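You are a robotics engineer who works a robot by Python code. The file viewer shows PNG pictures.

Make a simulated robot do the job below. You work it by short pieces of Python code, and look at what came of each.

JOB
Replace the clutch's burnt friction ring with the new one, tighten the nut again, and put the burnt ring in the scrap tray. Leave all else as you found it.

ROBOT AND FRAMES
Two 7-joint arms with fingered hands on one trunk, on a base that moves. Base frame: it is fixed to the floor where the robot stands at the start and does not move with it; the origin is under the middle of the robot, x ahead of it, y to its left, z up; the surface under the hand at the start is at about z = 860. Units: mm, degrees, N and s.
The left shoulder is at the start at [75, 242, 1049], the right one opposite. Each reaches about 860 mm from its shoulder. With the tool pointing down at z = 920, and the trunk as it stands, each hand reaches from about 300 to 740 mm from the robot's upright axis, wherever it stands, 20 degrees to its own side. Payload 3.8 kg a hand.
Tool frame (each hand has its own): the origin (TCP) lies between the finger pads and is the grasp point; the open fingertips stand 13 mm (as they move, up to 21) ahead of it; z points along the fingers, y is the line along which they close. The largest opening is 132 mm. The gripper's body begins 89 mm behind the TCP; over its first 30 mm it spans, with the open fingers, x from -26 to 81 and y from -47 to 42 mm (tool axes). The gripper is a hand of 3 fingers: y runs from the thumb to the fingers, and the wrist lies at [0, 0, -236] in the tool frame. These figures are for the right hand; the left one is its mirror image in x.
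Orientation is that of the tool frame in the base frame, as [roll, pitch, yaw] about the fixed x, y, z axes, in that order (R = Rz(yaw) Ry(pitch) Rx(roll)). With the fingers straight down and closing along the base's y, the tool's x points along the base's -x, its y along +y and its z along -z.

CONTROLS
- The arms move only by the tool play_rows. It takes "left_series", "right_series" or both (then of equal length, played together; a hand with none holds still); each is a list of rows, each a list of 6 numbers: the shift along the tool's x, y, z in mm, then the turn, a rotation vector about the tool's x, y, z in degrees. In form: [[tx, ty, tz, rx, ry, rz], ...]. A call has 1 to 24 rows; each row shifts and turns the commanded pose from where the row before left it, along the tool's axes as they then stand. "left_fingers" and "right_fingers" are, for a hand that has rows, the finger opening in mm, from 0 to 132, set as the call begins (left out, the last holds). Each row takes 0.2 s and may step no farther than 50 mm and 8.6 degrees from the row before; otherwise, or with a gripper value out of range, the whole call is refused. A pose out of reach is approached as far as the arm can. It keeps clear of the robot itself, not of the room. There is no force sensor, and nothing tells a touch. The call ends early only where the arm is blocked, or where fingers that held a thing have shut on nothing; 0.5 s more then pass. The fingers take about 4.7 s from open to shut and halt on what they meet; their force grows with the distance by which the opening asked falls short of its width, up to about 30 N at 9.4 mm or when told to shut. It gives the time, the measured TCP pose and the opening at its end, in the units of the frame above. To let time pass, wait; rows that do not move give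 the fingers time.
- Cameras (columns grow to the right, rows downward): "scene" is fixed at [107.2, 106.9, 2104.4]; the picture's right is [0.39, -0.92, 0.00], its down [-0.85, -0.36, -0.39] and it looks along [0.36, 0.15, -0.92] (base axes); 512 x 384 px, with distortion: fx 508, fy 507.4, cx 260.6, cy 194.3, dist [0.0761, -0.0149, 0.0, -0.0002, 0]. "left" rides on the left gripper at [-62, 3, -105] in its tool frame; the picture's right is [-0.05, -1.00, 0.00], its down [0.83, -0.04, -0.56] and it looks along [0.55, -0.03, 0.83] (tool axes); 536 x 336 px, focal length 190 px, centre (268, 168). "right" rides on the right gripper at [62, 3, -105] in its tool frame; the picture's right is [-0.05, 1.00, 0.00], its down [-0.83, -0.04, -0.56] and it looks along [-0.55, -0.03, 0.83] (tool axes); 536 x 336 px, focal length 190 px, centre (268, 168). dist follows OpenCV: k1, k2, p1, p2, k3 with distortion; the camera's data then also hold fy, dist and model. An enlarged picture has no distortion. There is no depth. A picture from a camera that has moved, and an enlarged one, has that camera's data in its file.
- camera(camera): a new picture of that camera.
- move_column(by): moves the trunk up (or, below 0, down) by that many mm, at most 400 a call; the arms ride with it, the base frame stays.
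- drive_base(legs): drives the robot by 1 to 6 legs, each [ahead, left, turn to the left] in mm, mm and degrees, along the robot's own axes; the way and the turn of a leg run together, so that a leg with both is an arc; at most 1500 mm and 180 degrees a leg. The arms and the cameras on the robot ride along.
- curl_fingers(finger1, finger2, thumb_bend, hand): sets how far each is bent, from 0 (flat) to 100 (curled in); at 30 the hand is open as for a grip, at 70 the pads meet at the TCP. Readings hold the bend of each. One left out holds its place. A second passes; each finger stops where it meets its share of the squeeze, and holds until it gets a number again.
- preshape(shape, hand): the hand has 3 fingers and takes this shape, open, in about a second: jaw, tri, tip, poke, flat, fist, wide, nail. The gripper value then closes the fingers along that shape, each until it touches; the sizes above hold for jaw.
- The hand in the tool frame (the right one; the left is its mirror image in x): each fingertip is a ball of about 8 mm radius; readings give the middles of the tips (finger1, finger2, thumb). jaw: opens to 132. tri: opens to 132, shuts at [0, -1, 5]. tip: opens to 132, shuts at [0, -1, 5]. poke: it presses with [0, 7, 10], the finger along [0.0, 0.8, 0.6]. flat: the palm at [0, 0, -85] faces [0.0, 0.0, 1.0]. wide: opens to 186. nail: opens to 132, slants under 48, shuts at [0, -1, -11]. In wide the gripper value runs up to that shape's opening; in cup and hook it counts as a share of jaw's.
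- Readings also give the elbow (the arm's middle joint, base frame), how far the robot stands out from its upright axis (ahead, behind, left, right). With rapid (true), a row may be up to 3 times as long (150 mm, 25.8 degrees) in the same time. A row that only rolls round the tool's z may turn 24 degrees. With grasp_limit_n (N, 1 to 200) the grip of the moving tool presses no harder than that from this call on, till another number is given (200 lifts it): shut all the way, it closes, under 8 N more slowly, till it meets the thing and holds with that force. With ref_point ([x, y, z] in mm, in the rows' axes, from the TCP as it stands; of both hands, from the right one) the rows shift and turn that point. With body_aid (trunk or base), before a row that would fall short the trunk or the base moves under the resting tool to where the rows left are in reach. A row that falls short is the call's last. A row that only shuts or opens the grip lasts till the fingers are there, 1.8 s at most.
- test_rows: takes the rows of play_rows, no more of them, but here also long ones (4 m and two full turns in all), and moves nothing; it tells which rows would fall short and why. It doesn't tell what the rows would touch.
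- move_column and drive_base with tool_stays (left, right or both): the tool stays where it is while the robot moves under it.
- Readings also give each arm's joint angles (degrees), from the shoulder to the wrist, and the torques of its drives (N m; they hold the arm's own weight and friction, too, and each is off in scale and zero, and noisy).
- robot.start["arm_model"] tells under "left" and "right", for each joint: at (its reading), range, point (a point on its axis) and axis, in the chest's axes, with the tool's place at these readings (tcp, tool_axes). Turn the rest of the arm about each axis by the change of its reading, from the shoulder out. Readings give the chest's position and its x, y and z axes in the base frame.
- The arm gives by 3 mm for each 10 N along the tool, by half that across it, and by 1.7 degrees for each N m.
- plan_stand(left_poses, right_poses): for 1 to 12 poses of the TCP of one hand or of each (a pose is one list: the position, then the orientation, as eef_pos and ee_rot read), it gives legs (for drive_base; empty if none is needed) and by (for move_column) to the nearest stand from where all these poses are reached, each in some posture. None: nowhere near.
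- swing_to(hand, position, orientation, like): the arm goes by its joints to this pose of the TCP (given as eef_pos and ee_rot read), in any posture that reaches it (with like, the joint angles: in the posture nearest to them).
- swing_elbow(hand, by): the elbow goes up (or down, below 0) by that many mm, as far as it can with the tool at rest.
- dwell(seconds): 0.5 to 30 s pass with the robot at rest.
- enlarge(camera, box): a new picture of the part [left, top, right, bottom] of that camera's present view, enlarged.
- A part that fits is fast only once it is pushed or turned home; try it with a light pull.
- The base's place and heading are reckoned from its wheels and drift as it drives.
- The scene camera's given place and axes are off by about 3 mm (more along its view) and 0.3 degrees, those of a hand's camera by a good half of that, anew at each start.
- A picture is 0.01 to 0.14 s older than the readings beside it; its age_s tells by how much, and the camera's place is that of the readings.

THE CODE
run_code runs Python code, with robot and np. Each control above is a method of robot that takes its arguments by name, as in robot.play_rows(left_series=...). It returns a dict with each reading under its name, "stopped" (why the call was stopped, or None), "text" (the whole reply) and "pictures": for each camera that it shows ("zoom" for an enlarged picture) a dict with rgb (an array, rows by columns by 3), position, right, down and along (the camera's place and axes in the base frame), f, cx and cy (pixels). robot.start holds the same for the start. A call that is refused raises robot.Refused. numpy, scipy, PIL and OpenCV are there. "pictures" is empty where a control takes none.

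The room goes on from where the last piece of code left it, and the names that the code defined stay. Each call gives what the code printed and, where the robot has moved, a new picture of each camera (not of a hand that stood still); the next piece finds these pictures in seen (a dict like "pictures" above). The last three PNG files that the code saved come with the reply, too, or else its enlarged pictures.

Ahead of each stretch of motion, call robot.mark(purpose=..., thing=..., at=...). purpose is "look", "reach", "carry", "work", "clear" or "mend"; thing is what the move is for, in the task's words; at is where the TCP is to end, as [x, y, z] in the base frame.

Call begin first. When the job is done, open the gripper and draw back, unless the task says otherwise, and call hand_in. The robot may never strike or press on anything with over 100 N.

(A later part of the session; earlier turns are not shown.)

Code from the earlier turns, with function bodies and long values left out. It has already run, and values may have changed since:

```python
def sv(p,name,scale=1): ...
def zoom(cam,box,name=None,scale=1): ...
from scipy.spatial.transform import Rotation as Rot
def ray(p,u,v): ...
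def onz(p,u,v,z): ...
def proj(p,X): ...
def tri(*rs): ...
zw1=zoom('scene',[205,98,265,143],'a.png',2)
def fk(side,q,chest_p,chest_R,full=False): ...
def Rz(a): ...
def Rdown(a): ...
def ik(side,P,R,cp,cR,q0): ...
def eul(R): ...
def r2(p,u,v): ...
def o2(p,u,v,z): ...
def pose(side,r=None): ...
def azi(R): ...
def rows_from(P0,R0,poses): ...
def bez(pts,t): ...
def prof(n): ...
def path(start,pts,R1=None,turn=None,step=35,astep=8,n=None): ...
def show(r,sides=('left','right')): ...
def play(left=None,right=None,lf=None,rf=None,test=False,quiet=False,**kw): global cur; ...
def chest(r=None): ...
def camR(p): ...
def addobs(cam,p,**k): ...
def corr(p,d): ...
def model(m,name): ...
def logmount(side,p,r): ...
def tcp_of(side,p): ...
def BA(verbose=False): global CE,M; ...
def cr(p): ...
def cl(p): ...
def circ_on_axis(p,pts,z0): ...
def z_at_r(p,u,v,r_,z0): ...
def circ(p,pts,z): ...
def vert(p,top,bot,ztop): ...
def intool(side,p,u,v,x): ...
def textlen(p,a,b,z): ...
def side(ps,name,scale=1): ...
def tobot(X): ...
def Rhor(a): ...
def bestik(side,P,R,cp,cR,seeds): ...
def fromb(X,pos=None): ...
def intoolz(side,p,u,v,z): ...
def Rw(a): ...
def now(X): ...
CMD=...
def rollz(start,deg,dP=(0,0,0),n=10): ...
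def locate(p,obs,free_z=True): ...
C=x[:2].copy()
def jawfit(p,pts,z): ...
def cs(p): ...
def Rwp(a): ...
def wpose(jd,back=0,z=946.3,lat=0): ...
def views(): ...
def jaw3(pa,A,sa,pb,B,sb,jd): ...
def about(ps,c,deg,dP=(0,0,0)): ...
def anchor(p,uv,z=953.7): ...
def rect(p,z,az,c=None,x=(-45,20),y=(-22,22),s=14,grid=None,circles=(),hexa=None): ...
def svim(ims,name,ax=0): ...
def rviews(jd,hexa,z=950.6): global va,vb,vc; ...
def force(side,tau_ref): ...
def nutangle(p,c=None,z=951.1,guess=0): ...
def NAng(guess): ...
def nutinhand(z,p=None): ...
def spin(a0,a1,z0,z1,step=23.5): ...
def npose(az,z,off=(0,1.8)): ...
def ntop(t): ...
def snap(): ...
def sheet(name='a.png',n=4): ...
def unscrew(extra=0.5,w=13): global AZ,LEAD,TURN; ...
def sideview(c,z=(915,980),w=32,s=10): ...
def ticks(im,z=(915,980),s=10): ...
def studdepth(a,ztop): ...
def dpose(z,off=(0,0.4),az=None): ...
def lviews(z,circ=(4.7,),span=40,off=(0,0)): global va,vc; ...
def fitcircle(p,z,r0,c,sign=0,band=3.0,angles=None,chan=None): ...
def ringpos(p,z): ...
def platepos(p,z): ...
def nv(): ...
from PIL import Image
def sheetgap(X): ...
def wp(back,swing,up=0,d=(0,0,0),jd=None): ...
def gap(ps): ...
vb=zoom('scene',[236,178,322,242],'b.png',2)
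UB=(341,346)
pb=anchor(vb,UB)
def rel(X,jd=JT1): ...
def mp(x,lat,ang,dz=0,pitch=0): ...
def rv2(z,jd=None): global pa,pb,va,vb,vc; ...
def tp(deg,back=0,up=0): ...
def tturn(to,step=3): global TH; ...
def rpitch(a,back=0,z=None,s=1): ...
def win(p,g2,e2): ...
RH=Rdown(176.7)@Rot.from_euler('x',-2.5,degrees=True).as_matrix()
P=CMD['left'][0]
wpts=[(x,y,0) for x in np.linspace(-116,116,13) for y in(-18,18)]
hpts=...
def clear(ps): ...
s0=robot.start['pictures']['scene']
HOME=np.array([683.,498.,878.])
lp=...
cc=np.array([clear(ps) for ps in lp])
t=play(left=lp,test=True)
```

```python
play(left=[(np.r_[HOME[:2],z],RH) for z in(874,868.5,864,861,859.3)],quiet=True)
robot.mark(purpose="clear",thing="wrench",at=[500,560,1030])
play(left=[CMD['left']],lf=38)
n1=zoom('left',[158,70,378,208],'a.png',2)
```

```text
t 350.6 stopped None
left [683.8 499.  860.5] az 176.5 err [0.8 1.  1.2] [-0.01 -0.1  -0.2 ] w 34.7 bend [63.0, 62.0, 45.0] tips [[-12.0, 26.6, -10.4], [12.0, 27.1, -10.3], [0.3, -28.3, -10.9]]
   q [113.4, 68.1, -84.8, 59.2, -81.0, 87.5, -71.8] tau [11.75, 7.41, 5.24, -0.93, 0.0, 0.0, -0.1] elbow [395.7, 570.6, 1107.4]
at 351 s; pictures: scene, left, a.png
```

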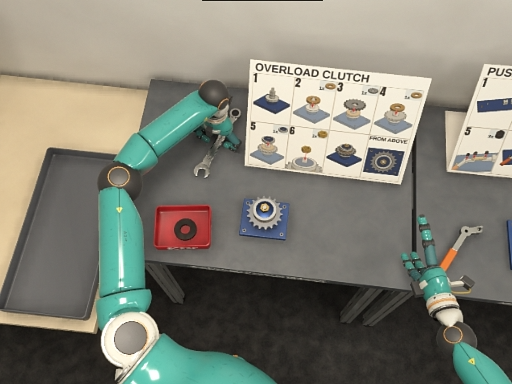

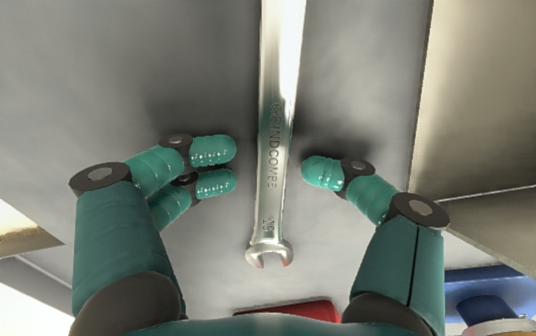

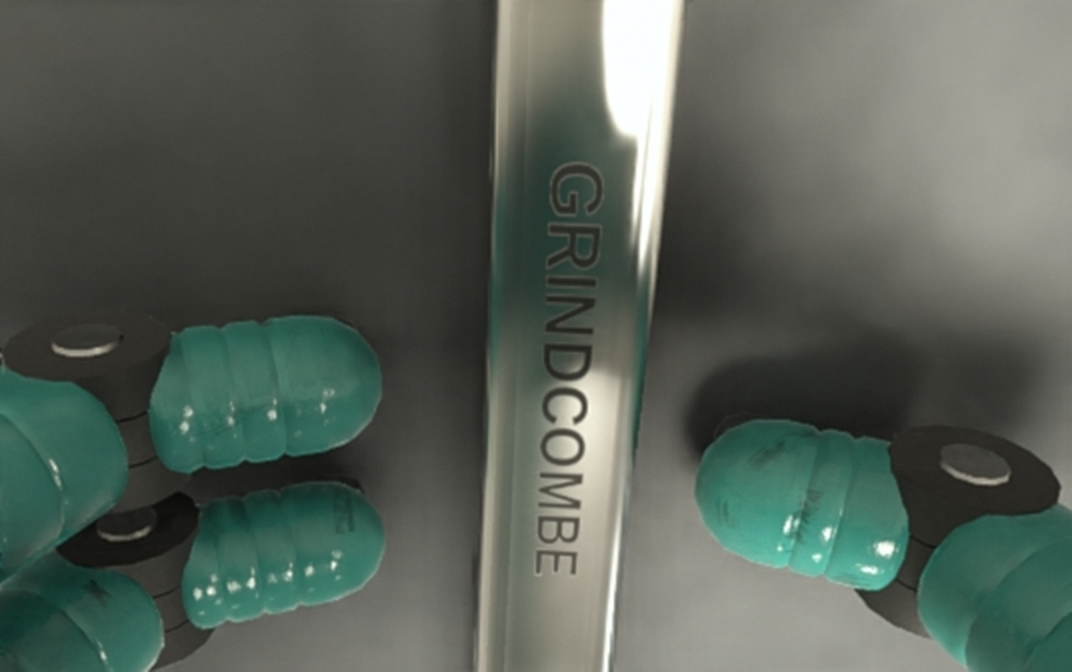

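```python
P=CMD['left'][0]
lp=path(CMD['left'],[P+[0,0,110],np.array([500,560,1030.])],Rdown(176.7),step=32)
t=play(left=lp,test=True)
if 'every row is in reach' in t['text']:
    play(left=lp,lf=100)
    e1=zoom('scene',[130,60,330,260],'a.png',2)
    now_=robot.camera(camera='scene')['pictures']['scene']
    Image.fromarray(np.hstack([np.array(s0['rgb']),np.array(now_['rgb']),(np.array(s0['rgb'],float)/2+np.array(now_['rgb'],float)/2)]).astype(np.uint8)).save('b.png')
    e2=zoom('right',[255,215,345,271],'c.png',2)
```

```text
every row is in reach
left fingertips at the last pose, as now bent (base frame): [[513.0, 586.0, 1040.0], [489.0, 587.0, 1040.0], [498.0, 531.0, 1041.0]]
t 353.2 stopped None
left [ 499.2  558.7 1030.6] az 177.1 err [-0.8 -1.3  0.6] [-0.02 -0.3   0.4 ] w 97.3 bend [40.0, 40.0, 41.0] tips [[-11.3, 57.8, 4.2], [12.0, 56.9, 5.9], [-0.2, -59.1, 4.0]]
   q [127.3, 102.7, -76.3, 97.3, -71.0, 107.3, -61.3] tau [5.5, 1.38, 5.72, -0.97, 0.09, 0.07, -0.08] elbow [244.5, 683.0, 1169.3]
at 353 s; pictures: scene, left, a.png, b.png, c.png
```

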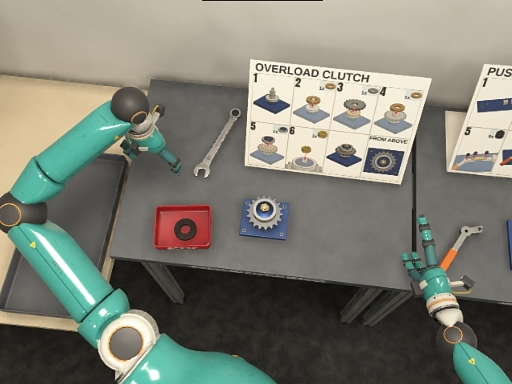

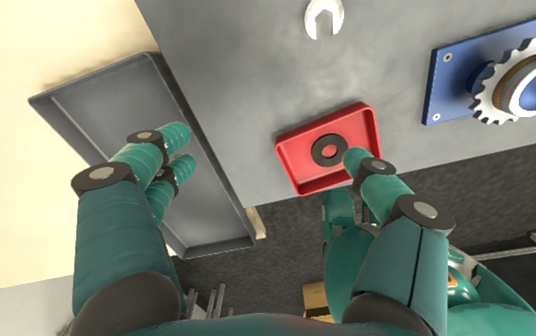

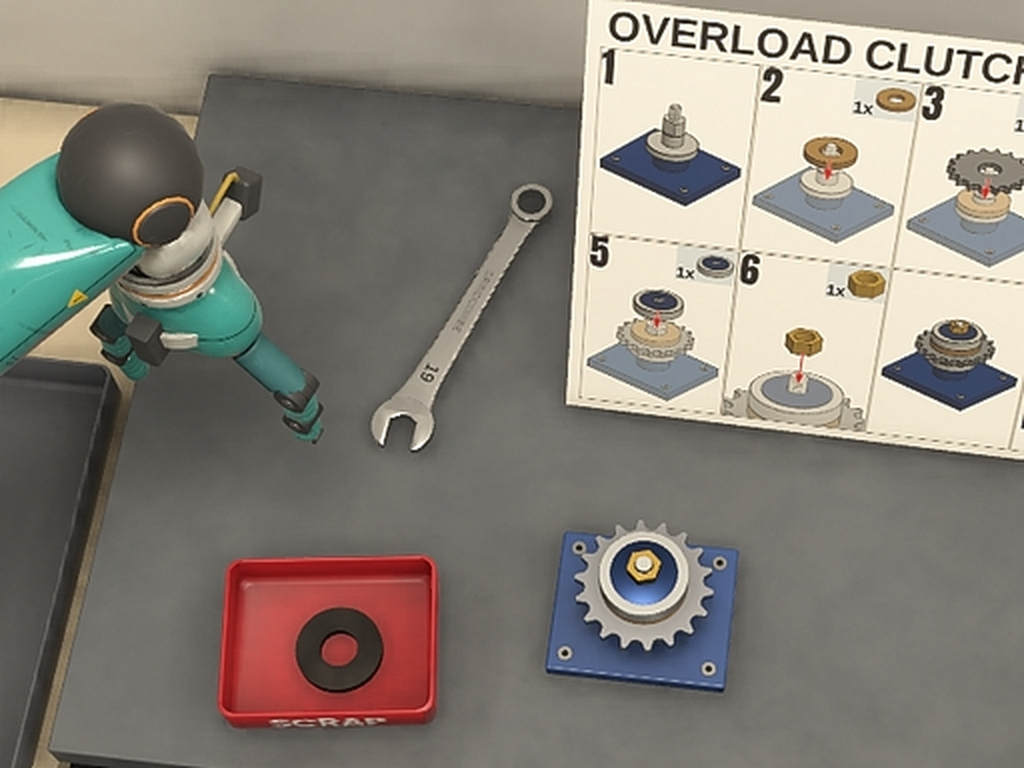

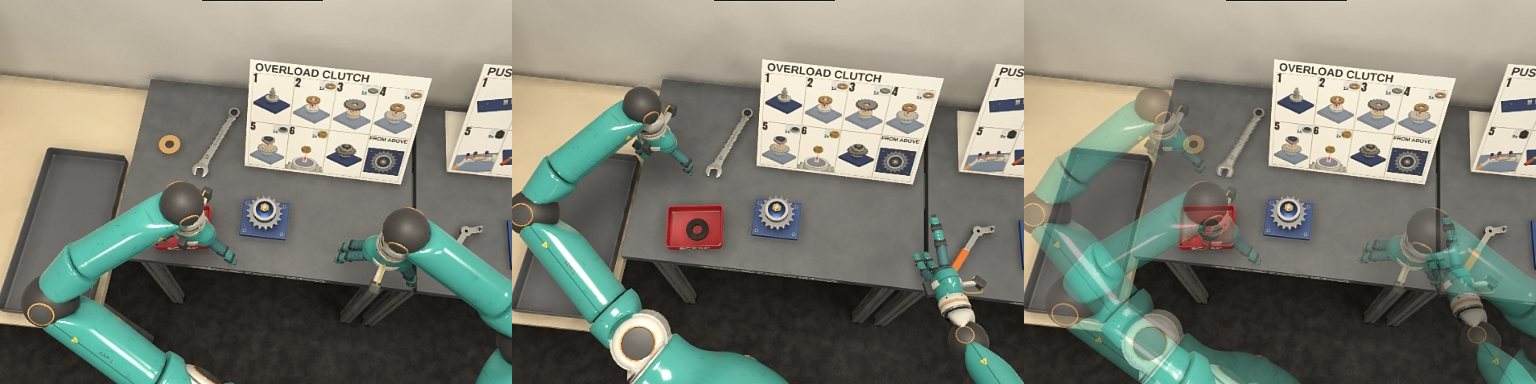

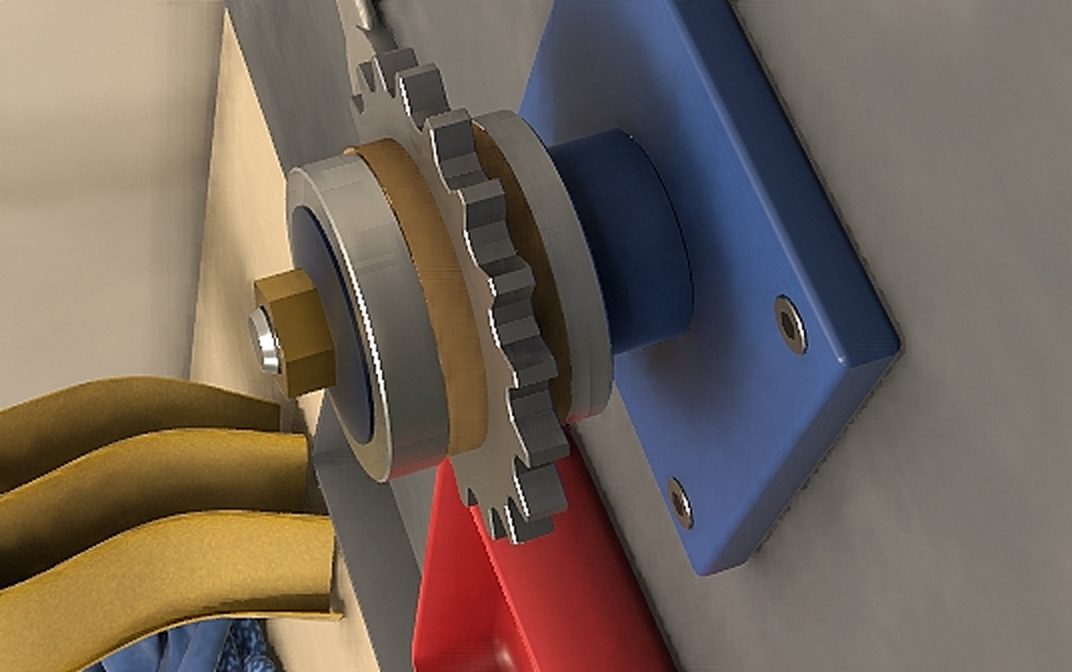

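```python
vb=zoom('scene',[236,178,322,242],'a.png',2);print(nutangle(anchor(vb,UB),z=950.4,guess=124),'after tightening:',nutangle(pb,z=950.4,guess=124))
```

```text
[ -0.28   0.1  123.79   9.55] after tightening: [ -0.28   0.1  123.8    9.55]
at 353 s; pictures: a.png
```

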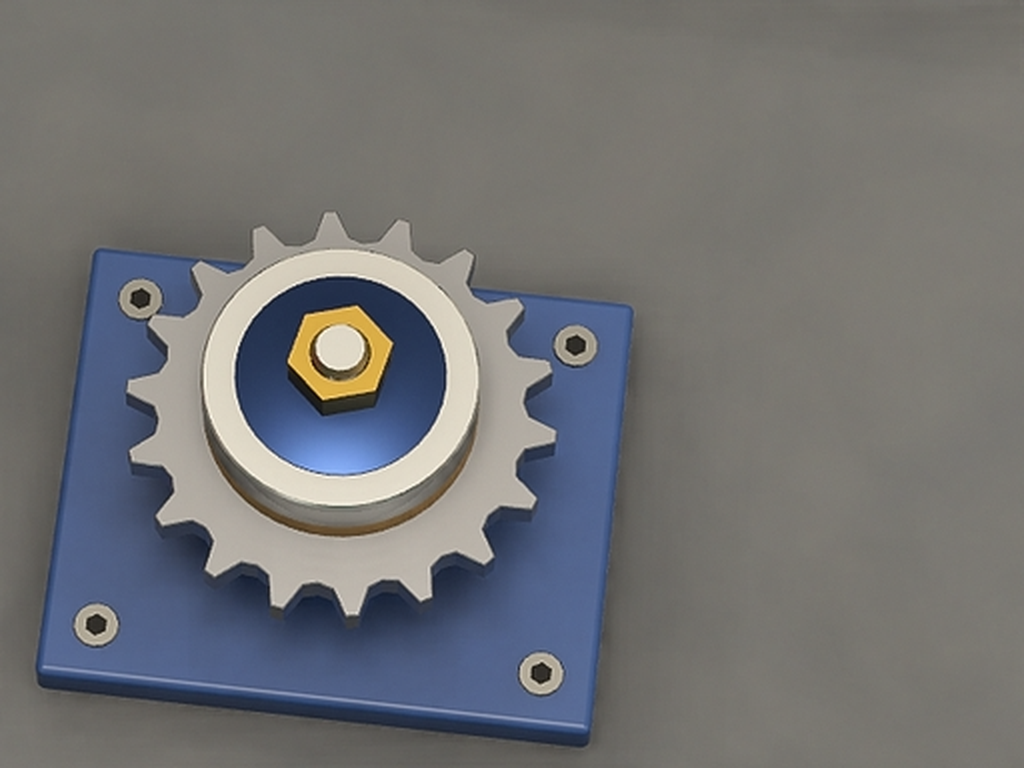

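Request:
hand_in()

```text
Handed in.
```

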